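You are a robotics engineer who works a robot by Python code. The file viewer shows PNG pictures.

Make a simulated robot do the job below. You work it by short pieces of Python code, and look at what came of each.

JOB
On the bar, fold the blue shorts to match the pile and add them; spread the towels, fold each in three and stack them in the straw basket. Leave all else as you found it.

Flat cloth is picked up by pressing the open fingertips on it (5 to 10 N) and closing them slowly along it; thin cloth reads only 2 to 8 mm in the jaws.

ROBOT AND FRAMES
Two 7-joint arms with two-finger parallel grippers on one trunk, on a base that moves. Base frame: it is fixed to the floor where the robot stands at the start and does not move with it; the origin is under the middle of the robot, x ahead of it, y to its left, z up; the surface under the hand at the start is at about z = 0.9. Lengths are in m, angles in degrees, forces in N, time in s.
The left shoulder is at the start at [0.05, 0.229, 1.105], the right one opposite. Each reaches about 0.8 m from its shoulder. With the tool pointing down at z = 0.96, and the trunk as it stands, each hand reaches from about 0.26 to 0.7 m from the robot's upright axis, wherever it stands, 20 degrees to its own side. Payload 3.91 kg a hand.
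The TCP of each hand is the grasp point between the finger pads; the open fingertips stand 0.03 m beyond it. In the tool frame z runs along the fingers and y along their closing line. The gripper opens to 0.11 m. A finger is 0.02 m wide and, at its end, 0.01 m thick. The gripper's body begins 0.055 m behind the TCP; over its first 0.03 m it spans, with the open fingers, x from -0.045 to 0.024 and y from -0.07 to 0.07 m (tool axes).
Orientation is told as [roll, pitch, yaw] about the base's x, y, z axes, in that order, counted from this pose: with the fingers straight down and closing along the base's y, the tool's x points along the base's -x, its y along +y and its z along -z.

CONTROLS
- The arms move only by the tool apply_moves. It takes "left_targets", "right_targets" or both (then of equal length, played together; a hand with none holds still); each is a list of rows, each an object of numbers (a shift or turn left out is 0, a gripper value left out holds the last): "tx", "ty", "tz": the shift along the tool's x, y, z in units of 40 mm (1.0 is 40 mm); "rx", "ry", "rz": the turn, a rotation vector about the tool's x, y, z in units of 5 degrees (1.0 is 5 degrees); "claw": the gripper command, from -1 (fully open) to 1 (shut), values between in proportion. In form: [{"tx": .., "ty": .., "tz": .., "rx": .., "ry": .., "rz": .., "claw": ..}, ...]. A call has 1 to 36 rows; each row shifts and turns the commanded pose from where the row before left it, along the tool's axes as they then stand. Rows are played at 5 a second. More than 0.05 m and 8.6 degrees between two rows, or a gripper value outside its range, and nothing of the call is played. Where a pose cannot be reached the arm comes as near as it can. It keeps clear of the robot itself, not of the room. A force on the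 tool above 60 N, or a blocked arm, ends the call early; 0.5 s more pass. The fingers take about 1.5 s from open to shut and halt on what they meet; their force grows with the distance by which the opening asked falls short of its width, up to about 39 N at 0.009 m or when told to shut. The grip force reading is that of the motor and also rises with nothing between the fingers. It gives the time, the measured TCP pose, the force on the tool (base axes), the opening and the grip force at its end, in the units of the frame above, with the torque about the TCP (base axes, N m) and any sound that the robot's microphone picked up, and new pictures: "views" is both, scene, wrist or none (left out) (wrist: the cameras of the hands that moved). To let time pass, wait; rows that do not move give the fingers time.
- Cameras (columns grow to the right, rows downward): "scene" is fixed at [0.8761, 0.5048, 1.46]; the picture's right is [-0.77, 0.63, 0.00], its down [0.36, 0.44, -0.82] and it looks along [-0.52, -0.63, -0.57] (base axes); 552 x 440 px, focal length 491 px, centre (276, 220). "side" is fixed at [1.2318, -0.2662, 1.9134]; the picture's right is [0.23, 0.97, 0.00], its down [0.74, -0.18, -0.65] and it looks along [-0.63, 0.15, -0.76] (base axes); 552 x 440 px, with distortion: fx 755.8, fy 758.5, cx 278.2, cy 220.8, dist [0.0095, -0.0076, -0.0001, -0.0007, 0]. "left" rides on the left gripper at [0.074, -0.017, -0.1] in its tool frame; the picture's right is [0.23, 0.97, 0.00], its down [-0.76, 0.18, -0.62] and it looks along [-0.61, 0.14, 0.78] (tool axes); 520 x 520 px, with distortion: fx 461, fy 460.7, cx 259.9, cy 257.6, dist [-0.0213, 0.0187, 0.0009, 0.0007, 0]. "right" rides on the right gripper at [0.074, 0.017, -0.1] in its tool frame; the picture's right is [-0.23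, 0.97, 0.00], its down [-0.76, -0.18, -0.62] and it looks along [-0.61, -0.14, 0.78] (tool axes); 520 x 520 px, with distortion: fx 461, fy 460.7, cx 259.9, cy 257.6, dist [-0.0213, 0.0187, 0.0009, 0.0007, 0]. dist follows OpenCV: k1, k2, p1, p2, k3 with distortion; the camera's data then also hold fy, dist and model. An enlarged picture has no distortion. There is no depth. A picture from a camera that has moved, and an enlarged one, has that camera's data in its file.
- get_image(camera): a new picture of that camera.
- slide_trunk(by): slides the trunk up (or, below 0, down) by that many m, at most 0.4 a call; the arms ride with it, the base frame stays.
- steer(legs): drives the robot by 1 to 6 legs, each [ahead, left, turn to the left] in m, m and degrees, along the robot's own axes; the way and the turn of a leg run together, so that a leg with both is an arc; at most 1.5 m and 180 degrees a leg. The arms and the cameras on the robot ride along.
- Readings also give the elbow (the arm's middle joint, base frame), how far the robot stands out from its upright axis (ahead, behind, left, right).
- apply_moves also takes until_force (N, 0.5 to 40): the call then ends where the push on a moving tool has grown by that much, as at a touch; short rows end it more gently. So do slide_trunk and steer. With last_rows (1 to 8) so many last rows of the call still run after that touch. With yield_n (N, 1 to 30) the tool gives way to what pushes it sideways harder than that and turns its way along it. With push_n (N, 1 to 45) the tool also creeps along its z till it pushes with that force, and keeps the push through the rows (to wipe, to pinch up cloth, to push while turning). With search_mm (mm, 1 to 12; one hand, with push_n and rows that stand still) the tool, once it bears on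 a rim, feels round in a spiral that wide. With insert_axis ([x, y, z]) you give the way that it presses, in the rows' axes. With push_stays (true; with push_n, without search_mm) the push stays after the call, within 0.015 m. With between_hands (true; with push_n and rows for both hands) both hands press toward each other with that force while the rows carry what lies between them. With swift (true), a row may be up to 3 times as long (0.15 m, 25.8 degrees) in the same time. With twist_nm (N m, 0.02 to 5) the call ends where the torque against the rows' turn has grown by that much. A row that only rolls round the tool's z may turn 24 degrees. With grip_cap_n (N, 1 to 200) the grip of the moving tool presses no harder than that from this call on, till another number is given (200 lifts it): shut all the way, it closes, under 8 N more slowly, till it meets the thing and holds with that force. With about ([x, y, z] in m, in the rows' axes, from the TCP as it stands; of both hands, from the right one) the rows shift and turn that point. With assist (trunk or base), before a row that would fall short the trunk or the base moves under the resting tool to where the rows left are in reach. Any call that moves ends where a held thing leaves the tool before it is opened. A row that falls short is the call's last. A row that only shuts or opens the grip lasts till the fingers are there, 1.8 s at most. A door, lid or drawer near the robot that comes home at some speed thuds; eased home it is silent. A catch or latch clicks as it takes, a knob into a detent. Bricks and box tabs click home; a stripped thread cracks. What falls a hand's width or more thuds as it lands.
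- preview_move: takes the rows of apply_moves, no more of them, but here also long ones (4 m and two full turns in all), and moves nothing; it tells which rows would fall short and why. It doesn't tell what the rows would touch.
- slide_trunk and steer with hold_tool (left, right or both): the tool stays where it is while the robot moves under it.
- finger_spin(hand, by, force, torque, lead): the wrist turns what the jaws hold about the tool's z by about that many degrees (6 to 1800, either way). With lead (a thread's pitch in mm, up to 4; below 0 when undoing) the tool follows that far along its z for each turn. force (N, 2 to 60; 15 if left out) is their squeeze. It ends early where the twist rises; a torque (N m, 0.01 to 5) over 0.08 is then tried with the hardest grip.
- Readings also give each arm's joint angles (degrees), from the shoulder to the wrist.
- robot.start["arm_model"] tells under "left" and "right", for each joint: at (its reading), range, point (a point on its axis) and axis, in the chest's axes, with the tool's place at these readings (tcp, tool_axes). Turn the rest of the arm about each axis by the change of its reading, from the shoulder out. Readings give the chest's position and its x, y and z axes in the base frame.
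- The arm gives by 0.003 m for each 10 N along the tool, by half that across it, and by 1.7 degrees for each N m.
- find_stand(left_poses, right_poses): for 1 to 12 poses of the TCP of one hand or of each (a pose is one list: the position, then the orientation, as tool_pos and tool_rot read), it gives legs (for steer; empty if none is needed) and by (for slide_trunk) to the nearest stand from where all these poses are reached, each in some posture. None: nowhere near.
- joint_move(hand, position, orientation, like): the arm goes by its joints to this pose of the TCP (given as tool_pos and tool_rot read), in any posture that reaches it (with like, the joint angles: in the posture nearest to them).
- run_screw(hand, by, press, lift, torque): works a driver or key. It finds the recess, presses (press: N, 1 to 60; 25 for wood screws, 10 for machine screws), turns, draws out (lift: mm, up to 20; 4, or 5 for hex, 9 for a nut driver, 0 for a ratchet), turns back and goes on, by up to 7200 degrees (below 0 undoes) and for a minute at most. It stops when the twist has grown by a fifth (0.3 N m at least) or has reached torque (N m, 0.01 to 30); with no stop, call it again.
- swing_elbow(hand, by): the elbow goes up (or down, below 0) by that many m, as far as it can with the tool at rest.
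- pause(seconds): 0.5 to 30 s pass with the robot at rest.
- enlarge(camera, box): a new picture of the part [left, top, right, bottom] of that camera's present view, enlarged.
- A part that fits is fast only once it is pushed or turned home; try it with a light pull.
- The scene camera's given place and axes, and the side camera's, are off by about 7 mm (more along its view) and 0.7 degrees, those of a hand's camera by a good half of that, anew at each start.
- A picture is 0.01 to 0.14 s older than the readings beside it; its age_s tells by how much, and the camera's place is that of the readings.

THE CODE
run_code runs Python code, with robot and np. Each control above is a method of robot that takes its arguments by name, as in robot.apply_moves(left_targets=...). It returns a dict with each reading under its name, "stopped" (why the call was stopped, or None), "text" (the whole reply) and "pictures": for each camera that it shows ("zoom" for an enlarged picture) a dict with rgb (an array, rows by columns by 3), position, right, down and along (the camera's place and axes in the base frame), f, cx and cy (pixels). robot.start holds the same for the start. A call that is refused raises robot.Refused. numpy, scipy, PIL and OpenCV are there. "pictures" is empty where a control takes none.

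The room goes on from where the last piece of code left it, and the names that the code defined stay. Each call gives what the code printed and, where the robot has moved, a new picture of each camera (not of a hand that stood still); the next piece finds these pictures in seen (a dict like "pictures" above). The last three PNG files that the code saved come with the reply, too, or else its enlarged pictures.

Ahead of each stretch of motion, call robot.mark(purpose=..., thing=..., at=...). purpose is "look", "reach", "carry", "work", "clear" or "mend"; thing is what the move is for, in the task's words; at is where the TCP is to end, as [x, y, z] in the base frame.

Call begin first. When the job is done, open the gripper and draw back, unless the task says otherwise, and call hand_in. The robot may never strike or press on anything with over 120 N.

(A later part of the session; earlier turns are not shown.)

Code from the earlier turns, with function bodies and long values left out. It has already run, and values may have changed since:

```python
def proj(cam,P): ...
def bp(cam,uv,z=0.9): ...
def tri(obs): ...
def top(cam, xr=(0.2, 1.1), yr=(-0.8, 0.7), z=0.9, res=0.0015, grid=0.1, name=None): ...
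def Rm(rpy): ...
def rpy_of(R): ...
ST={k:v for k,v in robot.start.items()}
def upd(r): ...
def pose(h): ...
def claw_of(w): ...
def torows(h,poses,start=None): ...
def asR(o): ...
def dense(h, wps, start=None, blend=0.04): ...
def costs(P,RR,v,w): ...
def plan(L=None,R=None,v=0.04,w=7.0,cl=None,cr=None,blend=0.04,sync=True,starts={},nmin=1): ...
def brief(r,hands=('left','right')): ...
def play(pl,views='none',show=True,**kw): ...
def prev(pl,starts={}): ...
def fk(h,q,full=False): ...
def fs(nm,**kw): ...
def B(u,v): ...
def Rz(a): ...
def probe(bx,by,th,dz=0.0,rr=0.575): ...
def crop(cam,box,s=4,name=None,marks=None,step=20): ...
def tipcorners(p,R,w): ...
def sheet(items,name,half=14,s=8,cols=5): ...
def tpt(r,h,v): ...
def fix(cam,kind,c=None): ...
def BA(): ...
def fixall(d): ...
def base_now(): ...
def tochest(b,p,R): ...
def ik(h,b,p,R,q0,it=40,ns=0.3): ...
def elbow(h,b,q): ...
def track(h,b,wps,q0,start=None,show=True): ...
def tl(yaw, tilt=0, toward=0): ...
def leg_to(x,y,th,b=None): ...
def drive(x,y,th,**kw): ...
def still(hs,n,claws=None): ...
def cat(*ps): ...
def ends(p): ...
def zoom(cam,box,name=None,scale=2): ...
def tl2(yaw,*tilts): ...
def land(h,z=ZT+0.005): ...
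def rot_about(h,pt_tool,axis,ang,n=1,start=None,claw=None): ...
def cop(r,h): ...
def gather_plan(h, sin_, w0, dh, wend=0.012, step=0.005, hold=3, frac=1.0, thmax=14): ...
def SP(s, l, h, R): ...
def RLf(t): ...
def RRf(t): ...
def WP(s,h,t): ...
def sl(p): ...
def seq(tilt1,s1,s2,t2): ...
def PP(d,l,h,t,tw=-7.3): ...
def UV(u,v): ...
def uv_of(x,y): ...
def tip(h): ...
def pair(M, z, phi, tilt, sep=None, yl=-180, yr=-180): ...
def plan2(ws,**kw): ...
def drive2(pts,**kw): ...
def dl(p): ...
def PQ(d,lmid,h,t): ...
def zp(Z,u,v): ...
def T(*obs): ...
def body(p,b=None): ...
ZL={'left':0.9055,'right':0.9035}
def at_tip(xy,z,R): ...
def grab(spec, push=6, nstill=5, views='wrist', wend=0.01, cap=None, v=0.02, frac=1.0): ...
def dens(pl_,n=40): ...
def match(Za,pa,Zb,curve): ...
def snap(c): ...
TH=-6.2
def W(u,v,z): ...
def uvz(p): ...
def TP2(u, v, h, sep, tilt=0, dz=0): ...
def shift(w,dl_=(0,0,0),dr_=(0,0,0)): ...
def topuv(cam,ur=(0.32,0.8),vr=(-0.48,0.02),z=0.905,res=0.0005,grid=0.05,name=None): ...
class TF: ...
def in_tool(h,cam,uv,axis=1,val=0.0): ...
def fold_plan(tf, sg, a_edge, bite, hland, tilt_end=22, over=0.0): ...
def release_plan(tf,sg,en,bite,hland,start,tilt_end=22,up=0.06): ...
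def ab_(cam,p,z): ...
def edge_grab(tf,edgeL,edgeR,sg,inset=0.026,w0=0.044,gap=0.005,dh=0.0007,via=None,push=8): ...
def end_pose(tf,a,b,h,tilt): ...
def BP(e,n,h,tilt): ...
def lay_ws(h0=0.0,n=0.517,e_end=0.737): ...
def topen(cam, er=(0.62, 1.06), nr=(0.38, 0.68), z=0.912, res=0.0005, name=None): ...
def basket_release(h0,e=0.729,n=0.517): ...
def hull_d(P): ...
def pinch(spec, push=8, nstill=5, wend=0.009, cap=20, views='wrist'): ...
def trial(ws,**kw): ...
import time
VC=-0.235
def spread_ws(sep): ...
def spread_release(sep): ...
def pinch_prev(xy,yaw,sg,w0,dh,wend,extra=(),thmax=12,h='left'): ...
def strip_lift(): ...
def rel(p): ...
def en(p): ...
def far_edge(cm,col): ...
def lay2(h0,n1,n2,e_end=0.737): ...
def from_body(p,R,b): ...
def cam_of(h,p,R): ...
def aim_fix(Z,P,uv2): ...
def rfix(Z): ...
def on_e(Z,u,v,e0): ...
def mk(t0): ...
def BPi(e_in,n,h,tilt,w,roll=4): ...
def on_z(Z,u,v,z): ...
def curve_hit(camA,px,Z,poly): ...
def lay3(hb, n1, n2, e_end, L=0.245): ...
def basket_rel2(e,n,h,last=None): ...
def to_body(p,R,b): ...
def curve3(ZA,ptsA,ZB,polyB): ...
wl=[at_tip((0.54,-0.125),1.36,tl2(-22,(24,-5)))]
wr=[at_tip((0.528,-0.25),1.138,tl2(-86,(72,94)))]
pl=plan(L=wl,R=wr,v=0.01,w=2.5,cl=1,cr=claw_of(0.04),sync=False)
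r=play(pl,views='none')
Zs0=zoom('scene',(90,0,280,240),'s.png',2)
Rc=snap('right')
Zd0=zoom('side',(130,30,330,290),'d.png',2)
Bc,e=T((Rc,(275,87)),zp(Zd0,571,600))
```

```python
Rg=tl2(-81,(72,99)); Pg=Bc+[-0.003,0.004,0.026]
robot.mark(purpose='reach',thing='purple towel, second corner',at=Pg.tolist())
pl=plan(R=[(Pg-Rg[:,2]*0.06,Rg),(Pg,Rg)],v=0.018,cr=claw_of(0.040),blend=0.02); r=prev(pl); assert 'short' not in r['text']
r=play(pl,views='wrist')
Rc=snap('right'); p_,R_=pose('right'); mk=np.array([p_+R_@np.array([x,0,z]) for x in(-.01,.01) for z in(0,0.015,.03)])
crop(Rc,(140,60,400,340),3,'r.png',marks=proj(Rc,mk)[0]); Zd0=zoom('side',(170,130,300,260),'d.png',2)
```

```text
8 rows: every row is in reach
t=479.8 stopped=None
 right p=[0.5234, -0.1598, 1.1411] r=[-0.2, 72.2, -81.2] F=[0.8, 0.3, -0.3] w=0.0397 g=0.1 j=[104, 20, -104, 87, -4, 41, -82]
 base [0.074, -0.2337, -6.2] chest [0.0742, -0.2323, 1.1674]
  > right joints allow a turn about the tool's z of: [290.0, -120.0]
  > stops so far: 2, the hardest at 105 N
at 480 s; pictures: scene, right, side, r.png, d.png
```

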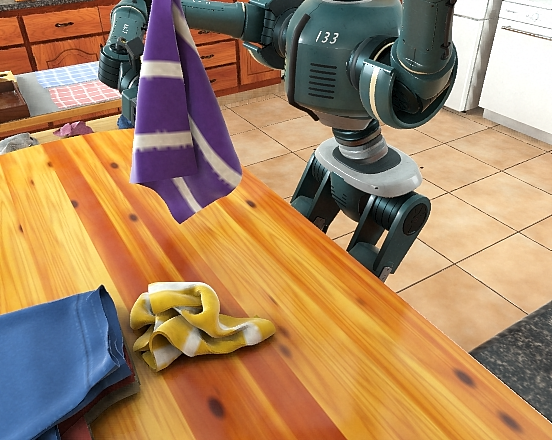

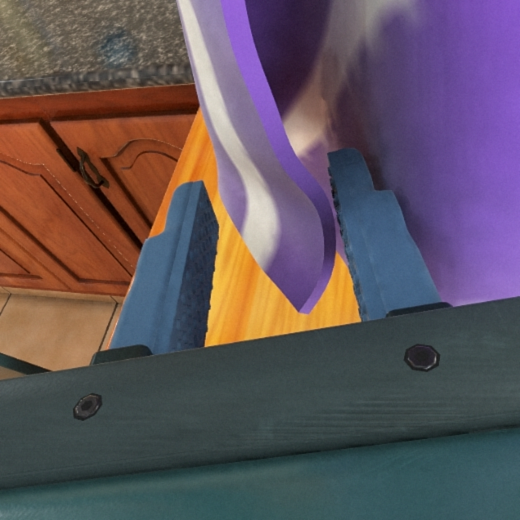

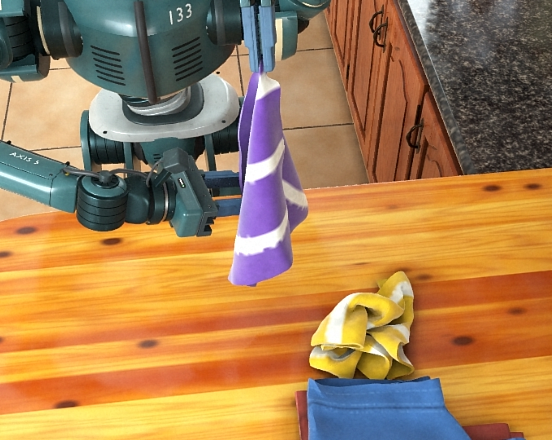

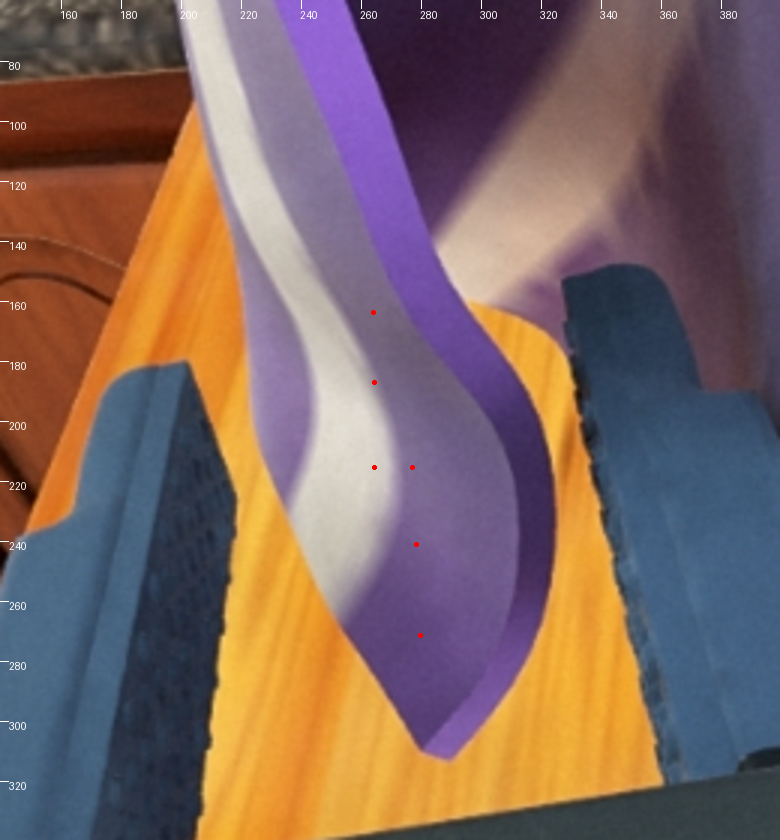

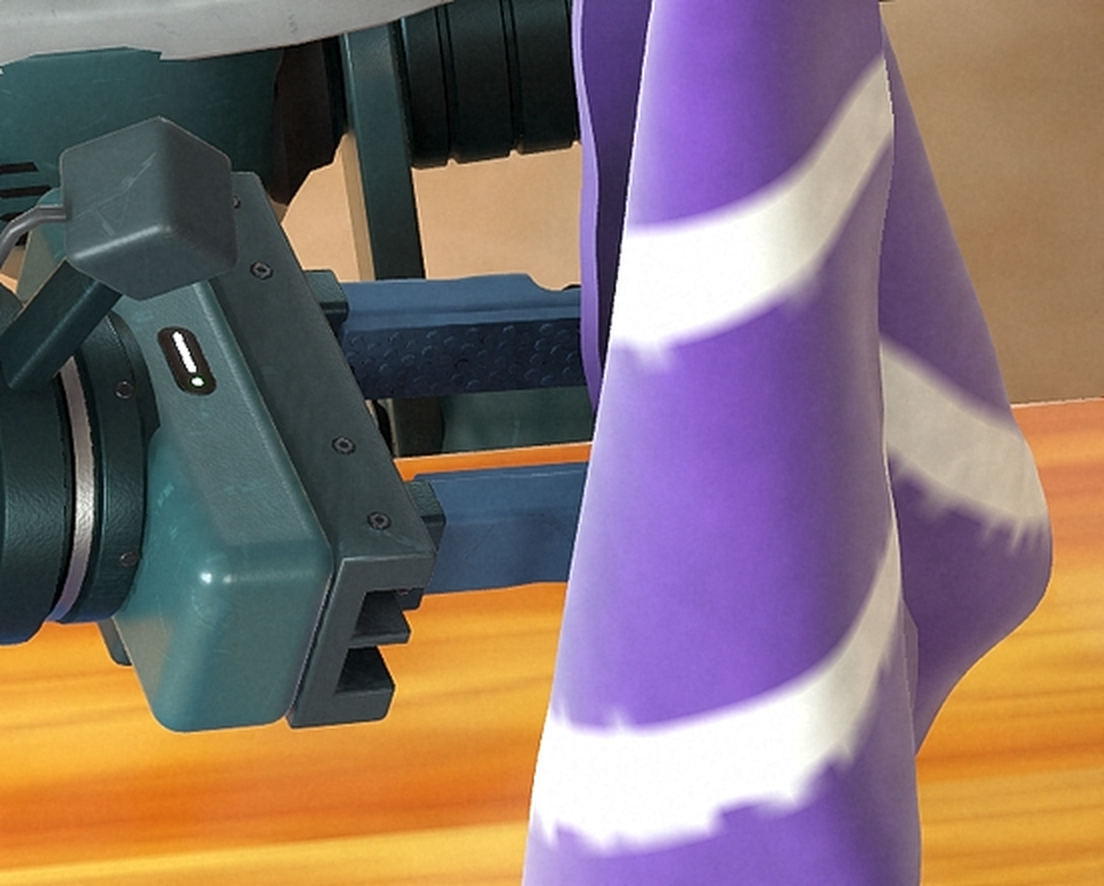

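```python
pl=plan(R=[(p_+R_[:,1]*0.005,R_)],v=0.005,cr=claw_of(0.026),nmin=2)
pl['right']+=[(pl['right'][-1][0],R_,c_) for c_ in (claw_of(0.016),claw_of(0.008),1.0,1.0)]
r=play(pl,views='wrist',grip_cap_n=20)
print(np.linalg.norm(tip('left')-tip('right')))
def TP3(u,v,h,sep,tilt=0,duL=0.0,dhL=0.0,tl_side=0):
    # like TP2, but the left jaws close along the bar
    RL=tl2(TH,(tl_side,TH-90),(tilt,TH)); RR=tl2(TH-90,(tilt,TH))
    return [(W(u+duL,v+sep/2,ZL['left']+h+dhL)-RL@np.array([0,0,0.03]),RL),(W(u,v-sep/2,ZL['right']+h)-RR@np.array([0,0,0.03]),RR)]
ws=[TP3(0.62,VC,0.35,0.215,14),TP3(0.72,VC,0.345,0.22,30),TP3(0.765,VC,0.305,0.22,38),TP3(0.73,VC,0.25,0.22,28),TP3(0.60,VC,0.125,0.22,8),TP3(0.49,VC,0.04,0.22,0),TP3(0.435,VC,0.012,0.22,0)]
track('left',base_now(),[w[0] for w in ws],ST['left_joint angles'],start=pose('left'))
track('right',base_now(),[w[1] for w in ws],ST['right_joint angles'],start=pose('right'))
```

```text
t=485.1 stopped=None
 right p=[0.5286, -0.1594, 1.1405] r=[0.4, 71.9, -80.2] F=[0.9, 0.5, -0.3] w=0.0035 g=17.7 j=[104, 19, -104, 85, -4, 42, -82]
 base [0.074, -0.2337, -6.2] chest [0.0742, -0.2325, 1.1674]
  > right joints allow a turn about the tool's z of: [290.0, -120.0]
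  > stops so far: 2, the hardest at 105 N
0.2293689963663106
  left [ 0.595 -0.193  1.285] [  0. -14.  -6.] q [ 134   17 -104   67  118  -97   47] err 0.000 0.0 elbow [0.38 0.04 1.37]
  left [ 0.687 -0.2    1.276] [ -0. -30.  -6.] q [ 128   14 -105   59  103  -83   43] err 0.000 0.0 elbow [0.4  0.02 1.35]
  left [ 0.729 -0.205  1.234] [  0. -38.  -6.] q [ 122   16 -105   62   93  -73   47] err 0.000 0.0 elbow [0.41 0.03 1.32]
  left [ 0.698 -0.202  1.182] [  0. -28.  -6.] q [ 118   18 -103   68   95  -78   49] err 0.000 0.0 elbow [0.42 0.04 1.31]
  left [ 0.579 -0.189  1.06 ] [ 0. -8. -6.] q [ 110   28 -102   93  100  -83   64] err 0.000 0.0 elbow [0.43 0.09 1.26]
  left [ 0.474 -0.177  0.976] [ 0.  0. -6.] q [ 103   34 -105  114   97  -79   79] err 0.000 0.0 elbow [0.43 0.11 1.22]
  left [ 0.419 -0.171  0.948] [ 0.  0. -6.] q [ 100   35 -106  125   90  -77   89] err 0.000 0.0 elbow [0.43 0.12 1.21]
  right [ 0.572 -0.407  1.283] [ 14.   0. -96.] q [ 140   18 -117   69  -53   91  -47] err 0.000 0.0 elbow [ 0.29 -0.57  1.39]
  right [ 0.664 -0.419  1.274] [ 30.   0. -96.] q [ 133   16 -115   61  -69   78  -50] err 0.000 0.0 elbow [ 0.32 -0.56  1.37]
  right [ 0.705 -0.424  1.232] [ 38.   0. -96.] q [ 126   18 -113   64  -81   68  -45] err 0.000 0.0 elbow [ 0.34 -0.57  1.34]
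  right [ 0.674 -0.42   1.18 ] [ 28.   0. -96.] q [ 122   21 -110   70  -80   74  -43] err 0.000 0.0 elbow [ 0.34 -0.58  1.32]
  right [ 0.555 -0.407  1.058] [  8.   0. -96.] q [ 114   31 -108   95  -77   80  -29] err 0.000 0.0 elbow [ 0.34 -0.63  1.27]
  right [ 0.45  -0.396  0.974] [  0.   0. -96.] q [ 106   37 -109  116  -82   76  -14] err 0.000 0.0 elbow [ 0.33 -0.66  1.23]
  right [ 0.395 -0.39   0.946] [  0.   0. -96.] q [ 102   39 -110  127  -90   75   -3] err 0.000 0.0 elbow [ 0.33 -0.67  1.21]
at 485 s; pictures: scene, right, side
```

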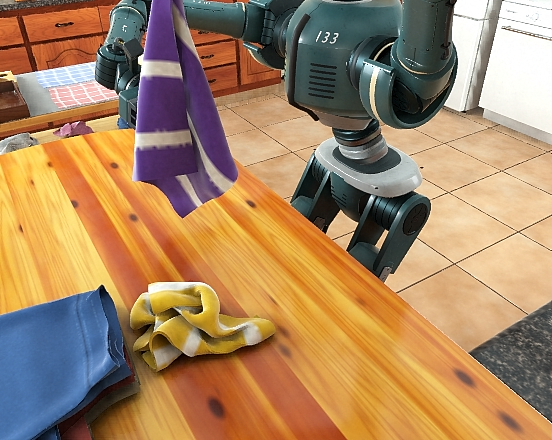

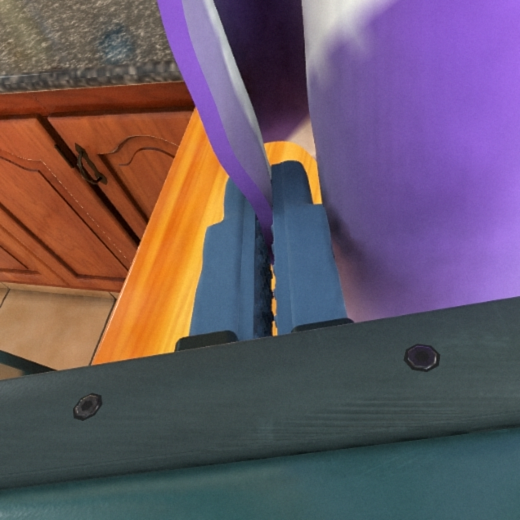

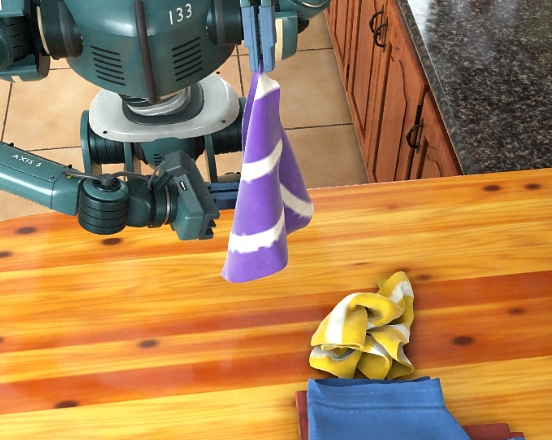

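```python
fin=TP3(0.64,VC,0.35,0.218,16)
mid=[at_tip((0.58,-0.15),1.315,tl2(-14,(20,-6))),at_tip((0.565,-0.285),1.182,tl2(-90,(38,82)))]
pl=plan2([mid,fin],v=0.025,w=6,cl=1,cr=1,blend=0.05)
d=[np.linalg.norm((a[0]+a[1][:,2]*0.025)-(b[0]+b[1][:,2]*0.015)) for a,b in zip(pl['left'],pl['right'])]; print(np.round(d,3))
r=prev(pl); assert 'short' not in r['text']
robot.mark(purpose='work',thing='purple towel, spread',at=fin[0][0].tolist())
r=play(pl,views='wrist')
zoom('side',(10,110,310,370),'d.png',2); zoom('scene',(30,0,250,260),'s.png',2)
```

```text
[0.224 0.212 0.203 0.196 0.191 0.188 0.187 0.187 0.187 0.188 0.191 0.196
 0.204 0.213 0.218]
15 rows: every row is in reach
t=491.0 stopped=None
 left p=[0.6152, -0.1932, 1.2842] r=[-0.1, -16.3, -6.0] F=[-0.3, -0.6, -0.1] w=0.0045 g=17.8 j=[133, 16, -106, 63, 117, -95, 45]
 right p=[0.5898, -0.4109, 1.2822] r=[16.0, 0.3, -96.3] F=[0.2, 0.5, -0.7] w=0.0032 g=20.5 j=[143, 16, -125, 66, -48, 86, -52]
 base [0.074, -0.2337, -6.2] chest [0.0742, -0.2324, 1.1674]
  > left joints allow a turn about the tool's z of: [220.0, -140.0]
  > right joints allow a turn about the tool's z of: [230.0, -120.0]
  > stops so far: 2, the hardest at 105 N
at 492 s; pictures: scene, right, left, side, d.png, s.png
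```

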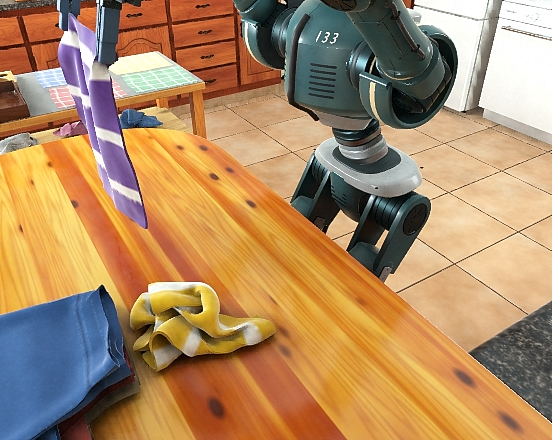

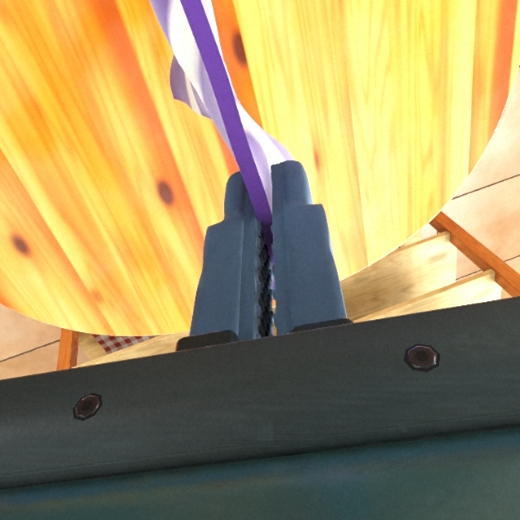

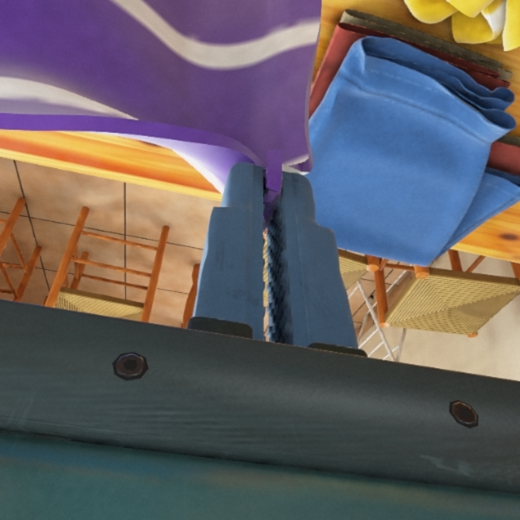

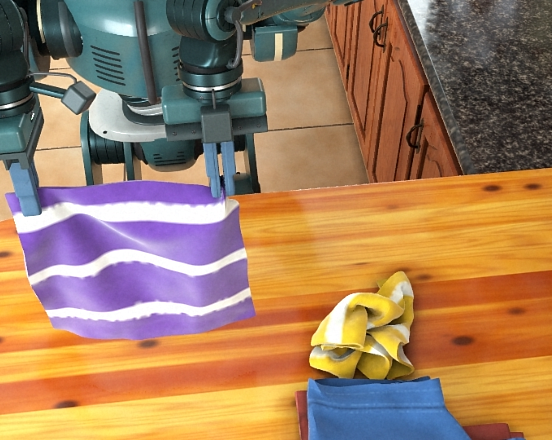

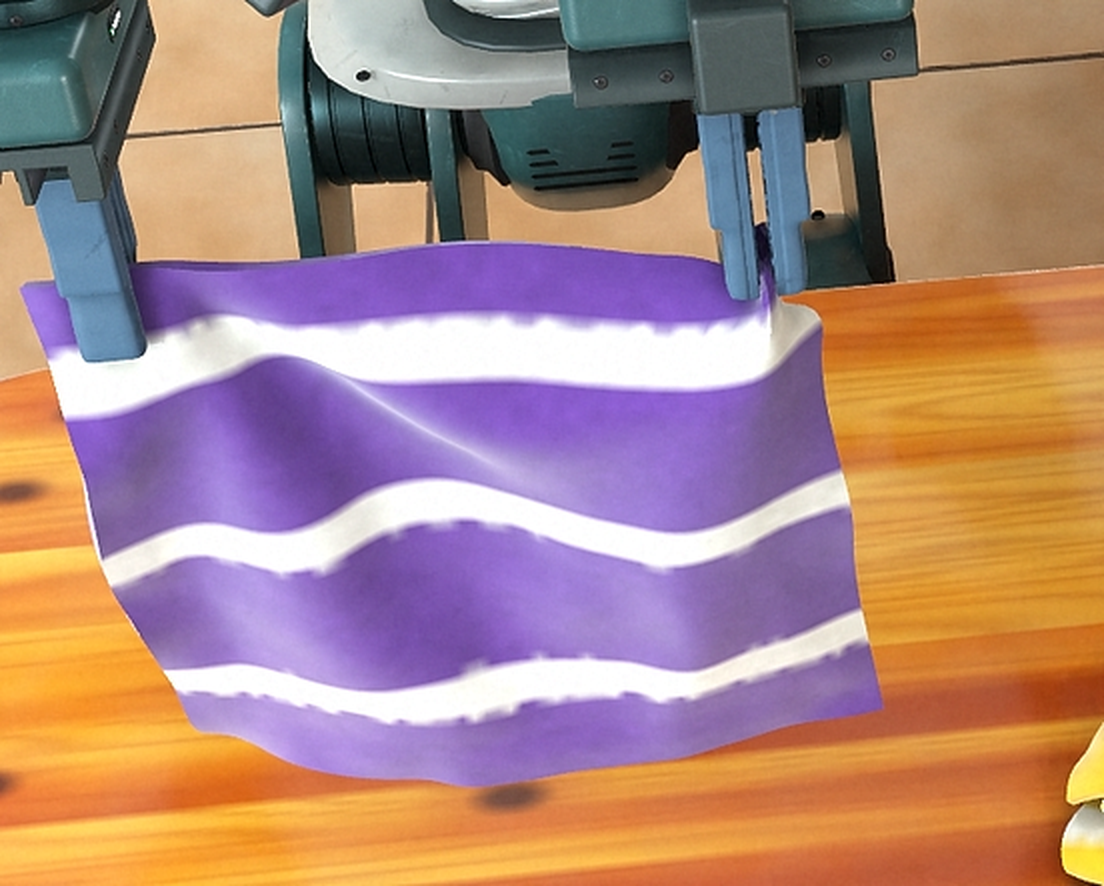

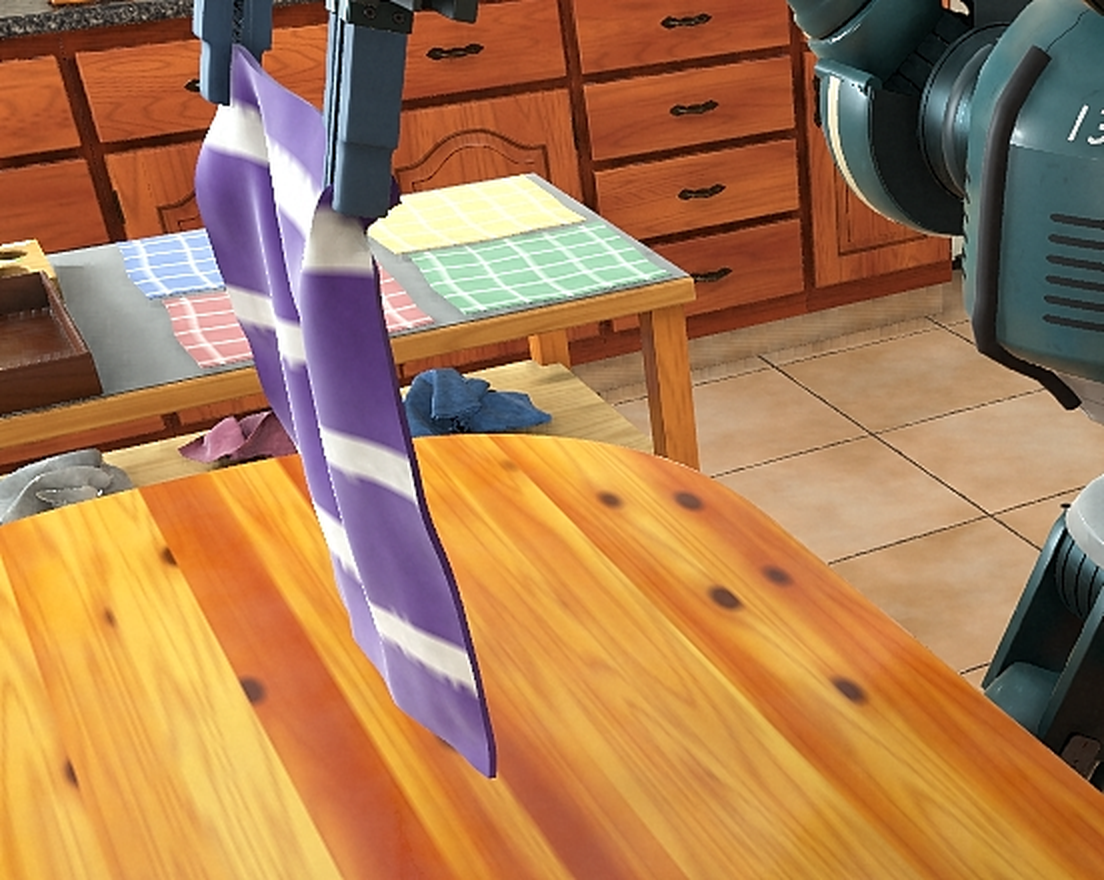

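```python
sep=0.225; V2=-0.232
ws=[TP3(0.735,V2,0.345,sep,28),TP3(0.78,V2,0.305,sep,34),TP3(0.75,V2,0.25,sep,26),TP3(0.625,V2,0.125,sep,6,duL=-0.005),TP3(0.52,V2,0.04,sep,0,duL=-0.012),TP3(0.46,V2,0.012,sep,0,duL=-0.016)]
pl=plan2(ws,v=0.024,w=6,cl=1,cr=1,blend=0.03); r=prev(pl); assert 'short' not in r['text']
robot.mark(purpose='work',thing='purple towel, spread',at=pl['left'][-1][0].tolist())
r=play(pl,views='wrist')
Dn=snap('side'); topuv(Dn,name='t.png'); zoom('scene',(150,170,290,280),'s.png',2)
```

```text
26 rows: every row is in reach
t=498.6 stopped=None
 left p=[0.4275, -0.1658, 0.9485] r=[0.1, 0.2, -6.0] F=[0.4, -1.1, 1.7] w=0.0045 g=18.1 j=[116, 29, -124, 124, 100, -61, 86]
 right p=[0.42, -0.392, 0.9454] r=[-0.1, -0.1, -96.3] F=[0.6, 0.8, 0.1] w=0.0029 g=20.5 j=[119, 30, -128, 122, -79, 59, -10]
 base [0.074, -0.2337, -6.2] chest [0.0742, -0.2325, 1.1675]
  > left joints allow a turn about the tool's z of: [250.0, -100.0]
  > right joints allow a turn about the tool's z of: [190.0, -160.0]
  > stops so far: 2, the hardest at 105 N
at 499 s; pictures: scene, right, left, side, t.png, s.png
```

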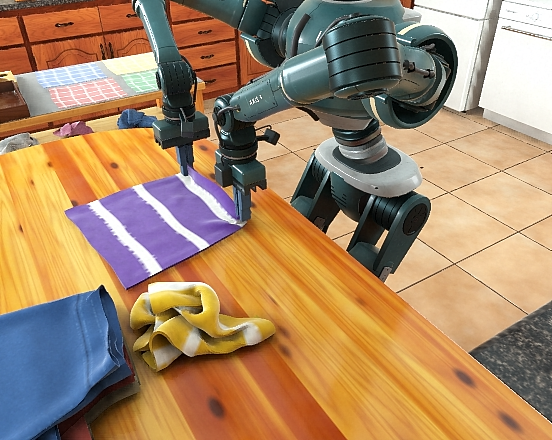

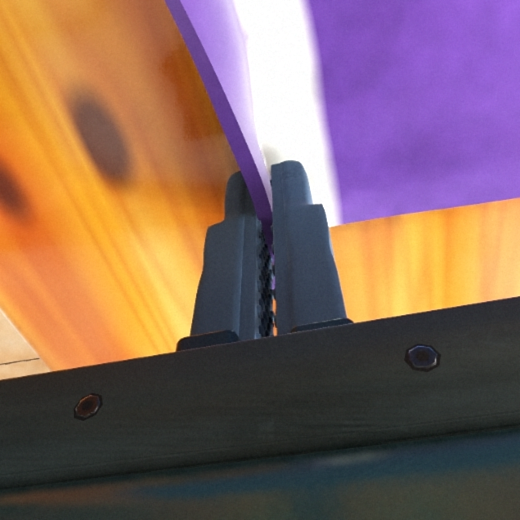

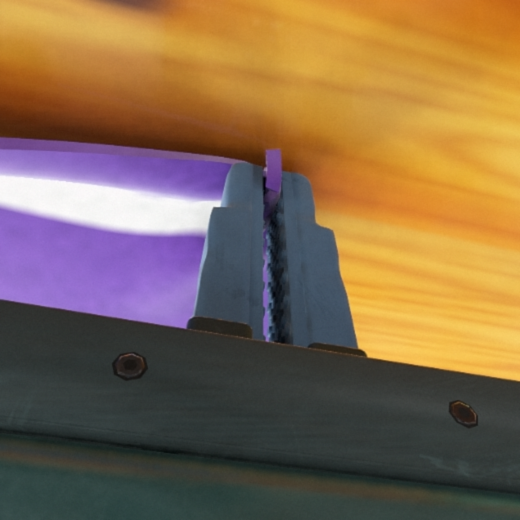

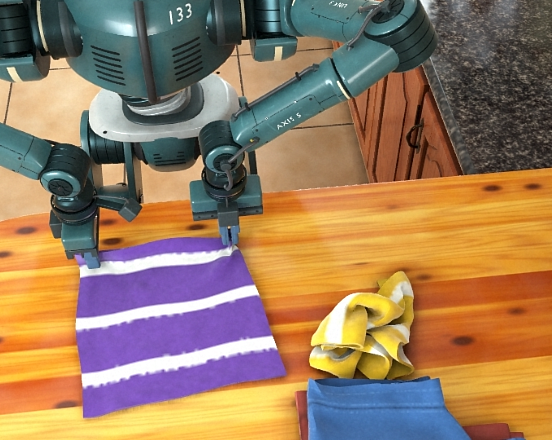

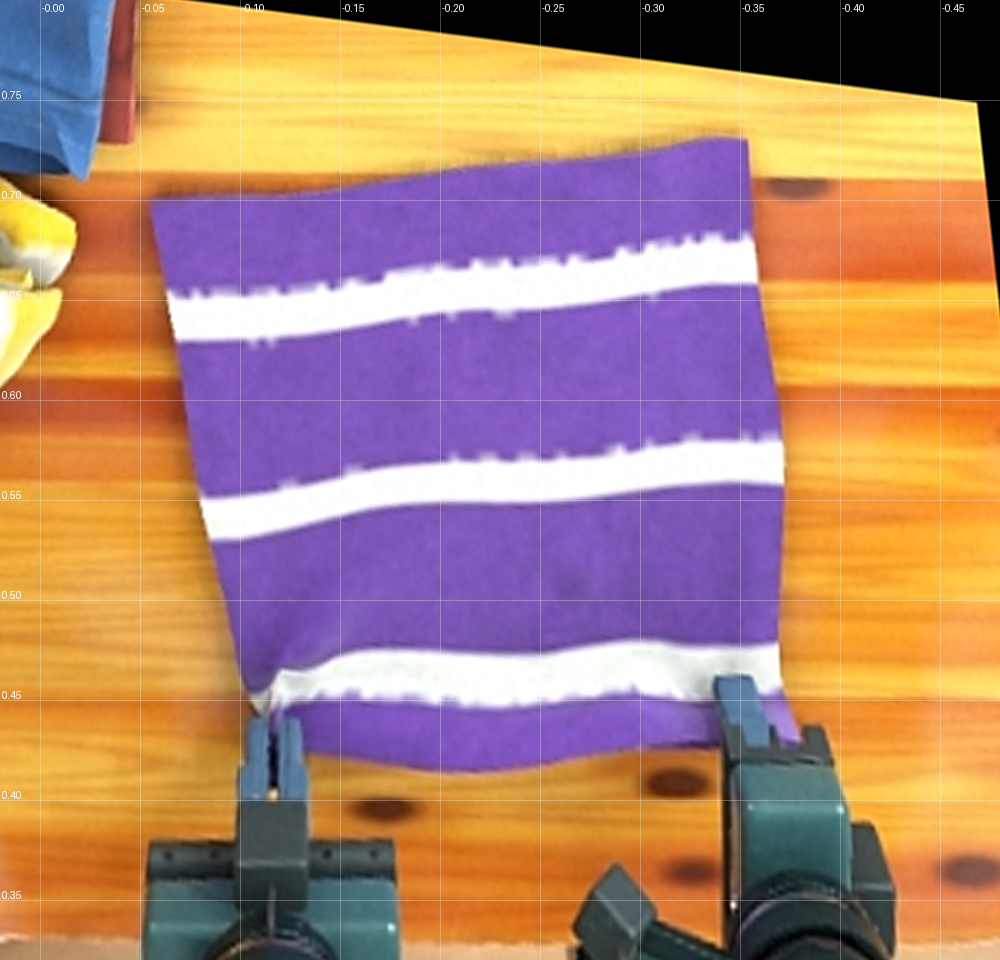

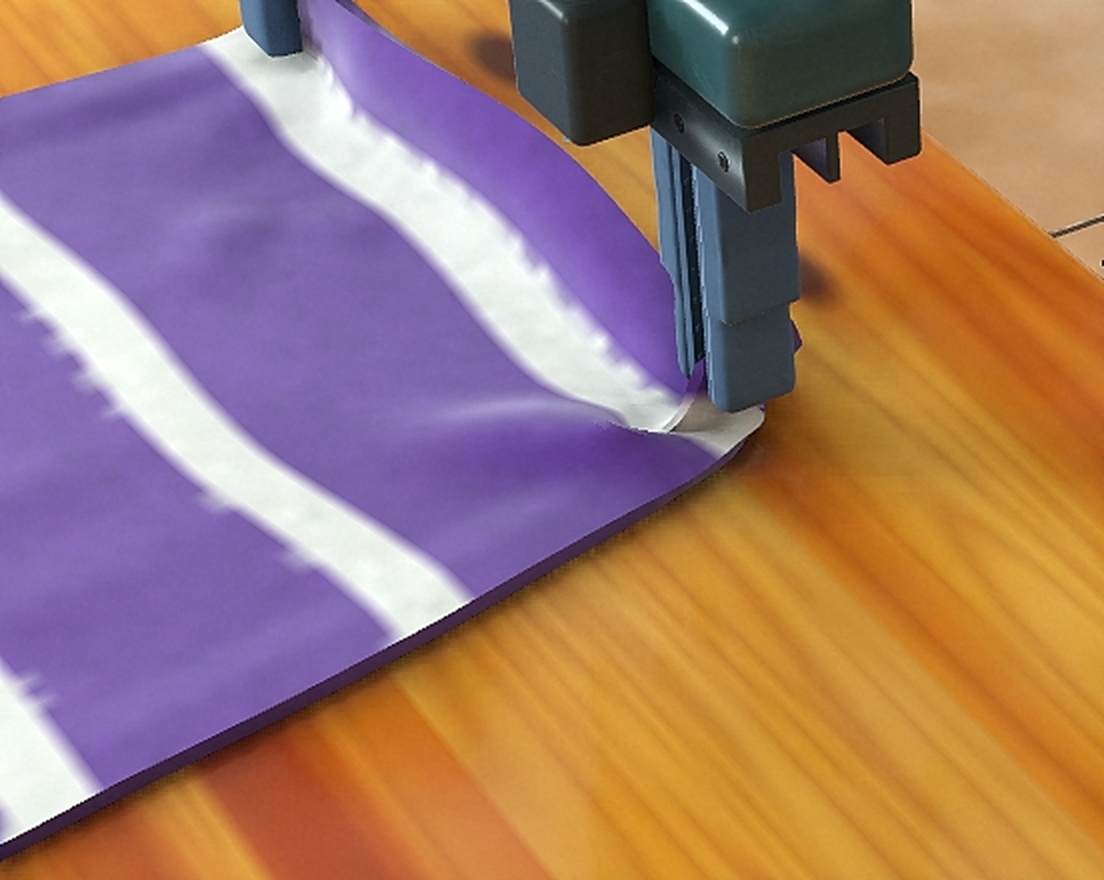

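```python
def L3(u,v,h,yaw=None): return at_tip(W(u,v,0),ZL['left']+h,tl2(TH if yaw is None else yaw))
def R3(u,v,h,yaw=None): return at_tip(W(u,v,0),ZL['right']+h,tl2(TH-90 if yaw is None else yaw))
uL,vL,_=uvz(tip('left')); uR,vR,_=uvz(tip('right')); print(uL,vL,uR,vR)
p1=plan(L=[L3(uL,vL+0.011,0.013)],R=[R3(uR-0.008,vR,0.012)],cl=claw_of(0.028),cr=claw_of(0.028),nmin=3)
p2=plan(L=[L3(uL-0.010,vL+0.058,0.011),L3(uL-0.014,vL+0.066,0.05)],R=[R3(uR-0.055,vR,0.010),R3(uR-0.065,vR,0.05)],v=0.016,blend=0.01,starts=ends(p1))
p3=plan(L=[L3(0.425,-0.115,0.085,TH-85)],R=[R3(0.44,-0.355,0.085,TH-85)],v=0.03,w=8,cl=claw_of(0.044),cr=claw_of(0.044),starts=ends(p2),sync=False)
pl=cat(cat(p1,p2),p3); r=prev(pl); assert 'short' not in r['text']
robot.mark(purpose='clear',thing='purple towel',at=pl['left'][-1][0].tolist())
r=play(pl,views='wrist')
Dn=snap('side'); topuv(Dn,name='t.png'); zoom('scene',(150,170,290,280),'s.png',2)
```

```text
0.443 -0.119 0.46 -0.344
22 rows: every row is in reach
t=503.5 stopped=None
 left p=[0.4099, -0.1602, 1.0194] r=[0.2, 0.1, -91.5] F=[0.0, -0.6, 0.3] w=0.0445 g=0.0 j=[118, 36, -110, 128, 106, -74, 0]
 right p=[0.3992, -0.4012, 1.0188] r=[-0.1, 0.1, -91.1] F=[0.4, 0.0, 0.0] w=0.0442 g=0.0 j=[124, 38, -119, 127, -71, 70, -17]
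 base [0.074, -0.2337, -6.2] chest [0.0742, -0.2325, 1.1674]
  > left joints allow a turn about the tool's z of: [170.0, -200.0]
  > right joints allow a turn about the tool's z of: [200.0, -160.0]
  > stops so far: 2, the hardest at 105 N
at 503 s; pictures: scene, right, left, side, t.png, s.png
```

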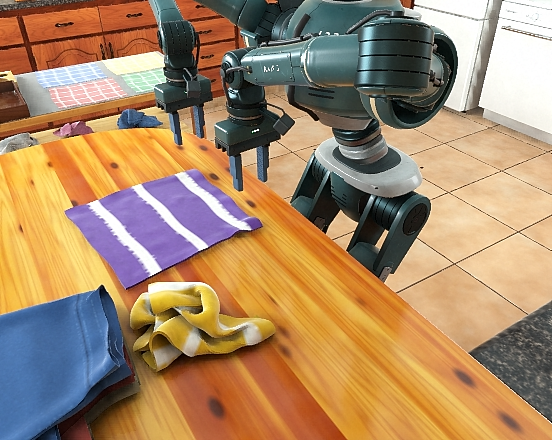

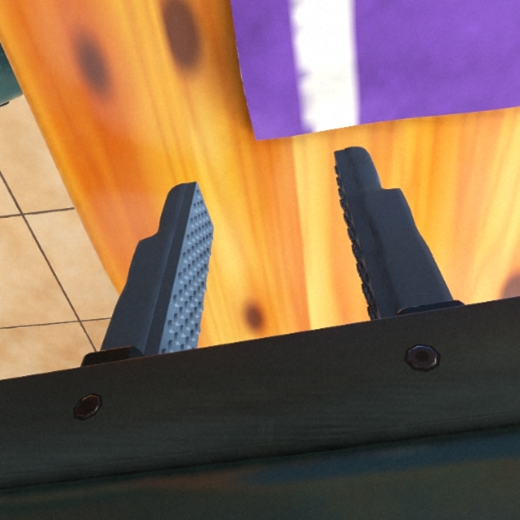

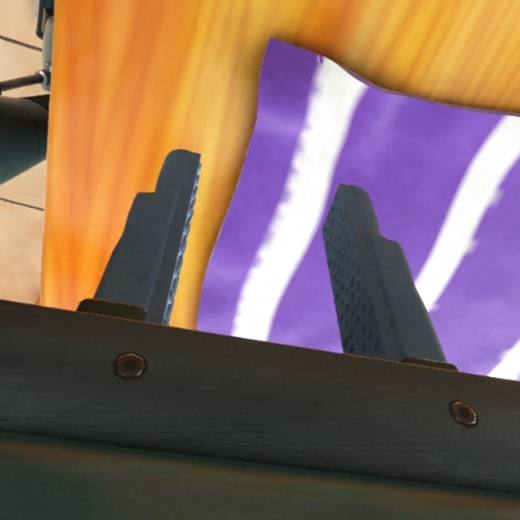

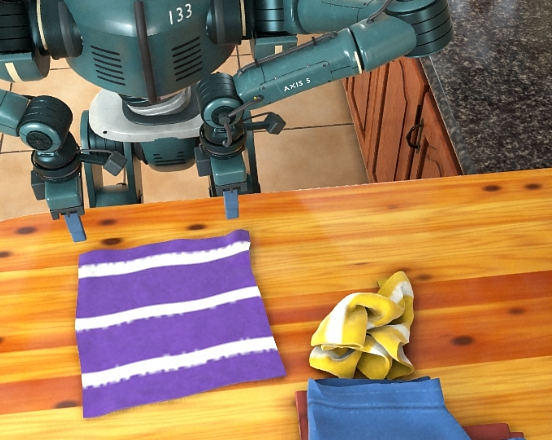

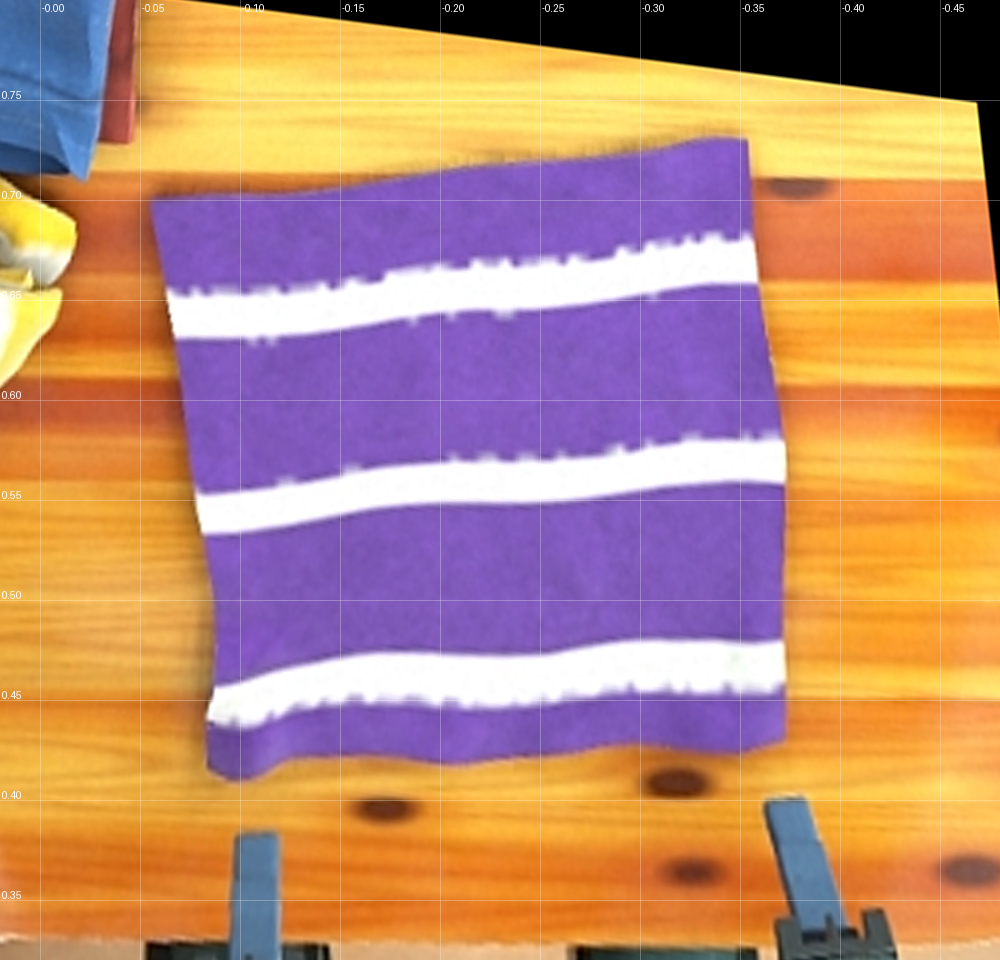

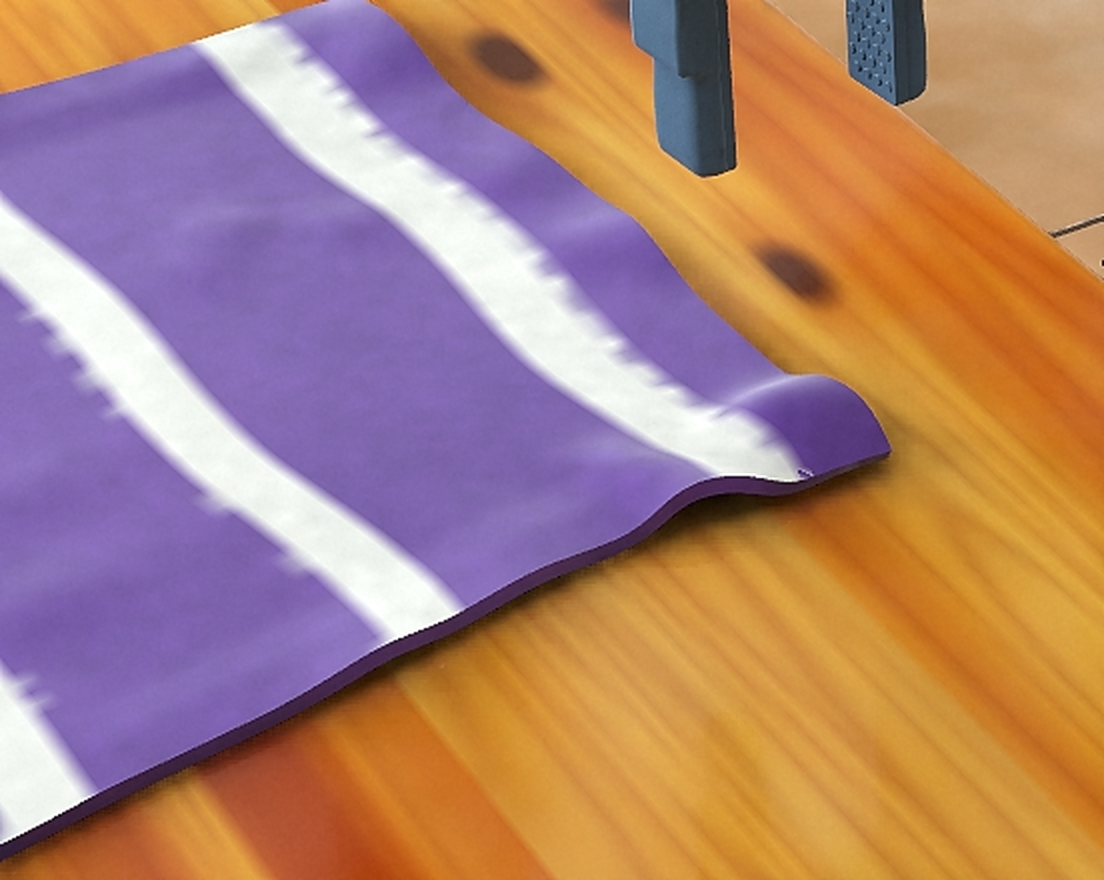

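```python
Lc=snap('left'); Rc=snap('right')
for nm,cm,px,z in (('NL',Lc,(271,38),.906),('NLe',Lc,(259,85),.915),('NLe2',Lc,(250,135),.908),('NR',Rc,(256,140),.906),('NRe',Rc,(243,85),.906)):
    print(nm,np.round(uvz(bp(cm,px,z)),4))
tf=TF((0.432,-0.373),(0.417,-0.086),(0.702,-0.057),(0.732,-0.354)); print(tf.th,{k:np.round(tf.ab(v),4) for k,v in tf.c.items()})
print(ab_(Lc,(271,38),.906),ab_(Lc,(258,92),.914),ab_(Rc,(256,140),.906),ab_(Rc,(245,92),.906))
```

```text
NL [ 0.419 -0.087  0.906]
NLe [ 0.419 -0.105  0.915]
NLe2 [ 0.423 -0.132  0.908]
NR [ 0.431 -0.373  0.906]
NRe [ 0.429 -0.345  0.906]
-1.6514041314548265 {'NR': array([-0.1506, -0.144 ]), 'NL': array([-0.1428,  0.1433]), 'FL': array([0.1436, 0.1496]), 'FR': array([ 0.1499, -0.1489])}
[-0.1408  0.1421] [-0.1416  0.1206] [-0.1515 -0.1436] [-0.1512 -0.1193]
at 503 s; pictures: none, as the robot has not moved
```

```python
eL=(-0.142,0.1405); eR=(-0.1513,-0.1436)
robot.mark(purpose='reach',thing='purple towel, near edge',at=tf.hand('left',eL[0]+0.017,eL[1]-0.026,0,0)[0].tolist())
r=edge_grab(tf,eL,eR,1)
print(tf.ab(tip('left')),tf.ab(tip('right')))
zoom('scene',(150,150,290,260),'s.png',2)
```

```text
t=509.4 stopped=None
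 left p=[0.4386, -0.1613, 0.9363] r=[2.4, -0.1, -92.1] F=[-1.6, -0.6, 9.2] w=0.0096 g=20.1 j=[108, 33, -118, 124, 91, -67, 1]
 right p=[0.4227, -0.3919, 0.9353] r=[3.0, 0.2, -91.9] F=[0.7, 1.0, 8.8] w=0.0048 g=21.3 j=[114, 32, -125, 123, -87, 60, -10]
 base [0.074, -0.2337, -6.2] chest [0.0733, -0.2322, 1.1676]
  > left joints allow a turn about the tool's z of: [170.0, -170.0]
  > right joints allow a turn about the tool's z of: [190.0, -160.0]
  > stops so far: 2, the hardest at 105 N
[-0.10738156  0.11342269] [-0.11631473 -0.11737983]
at 509 s; pictures: scene, right, left, side, s.png
```

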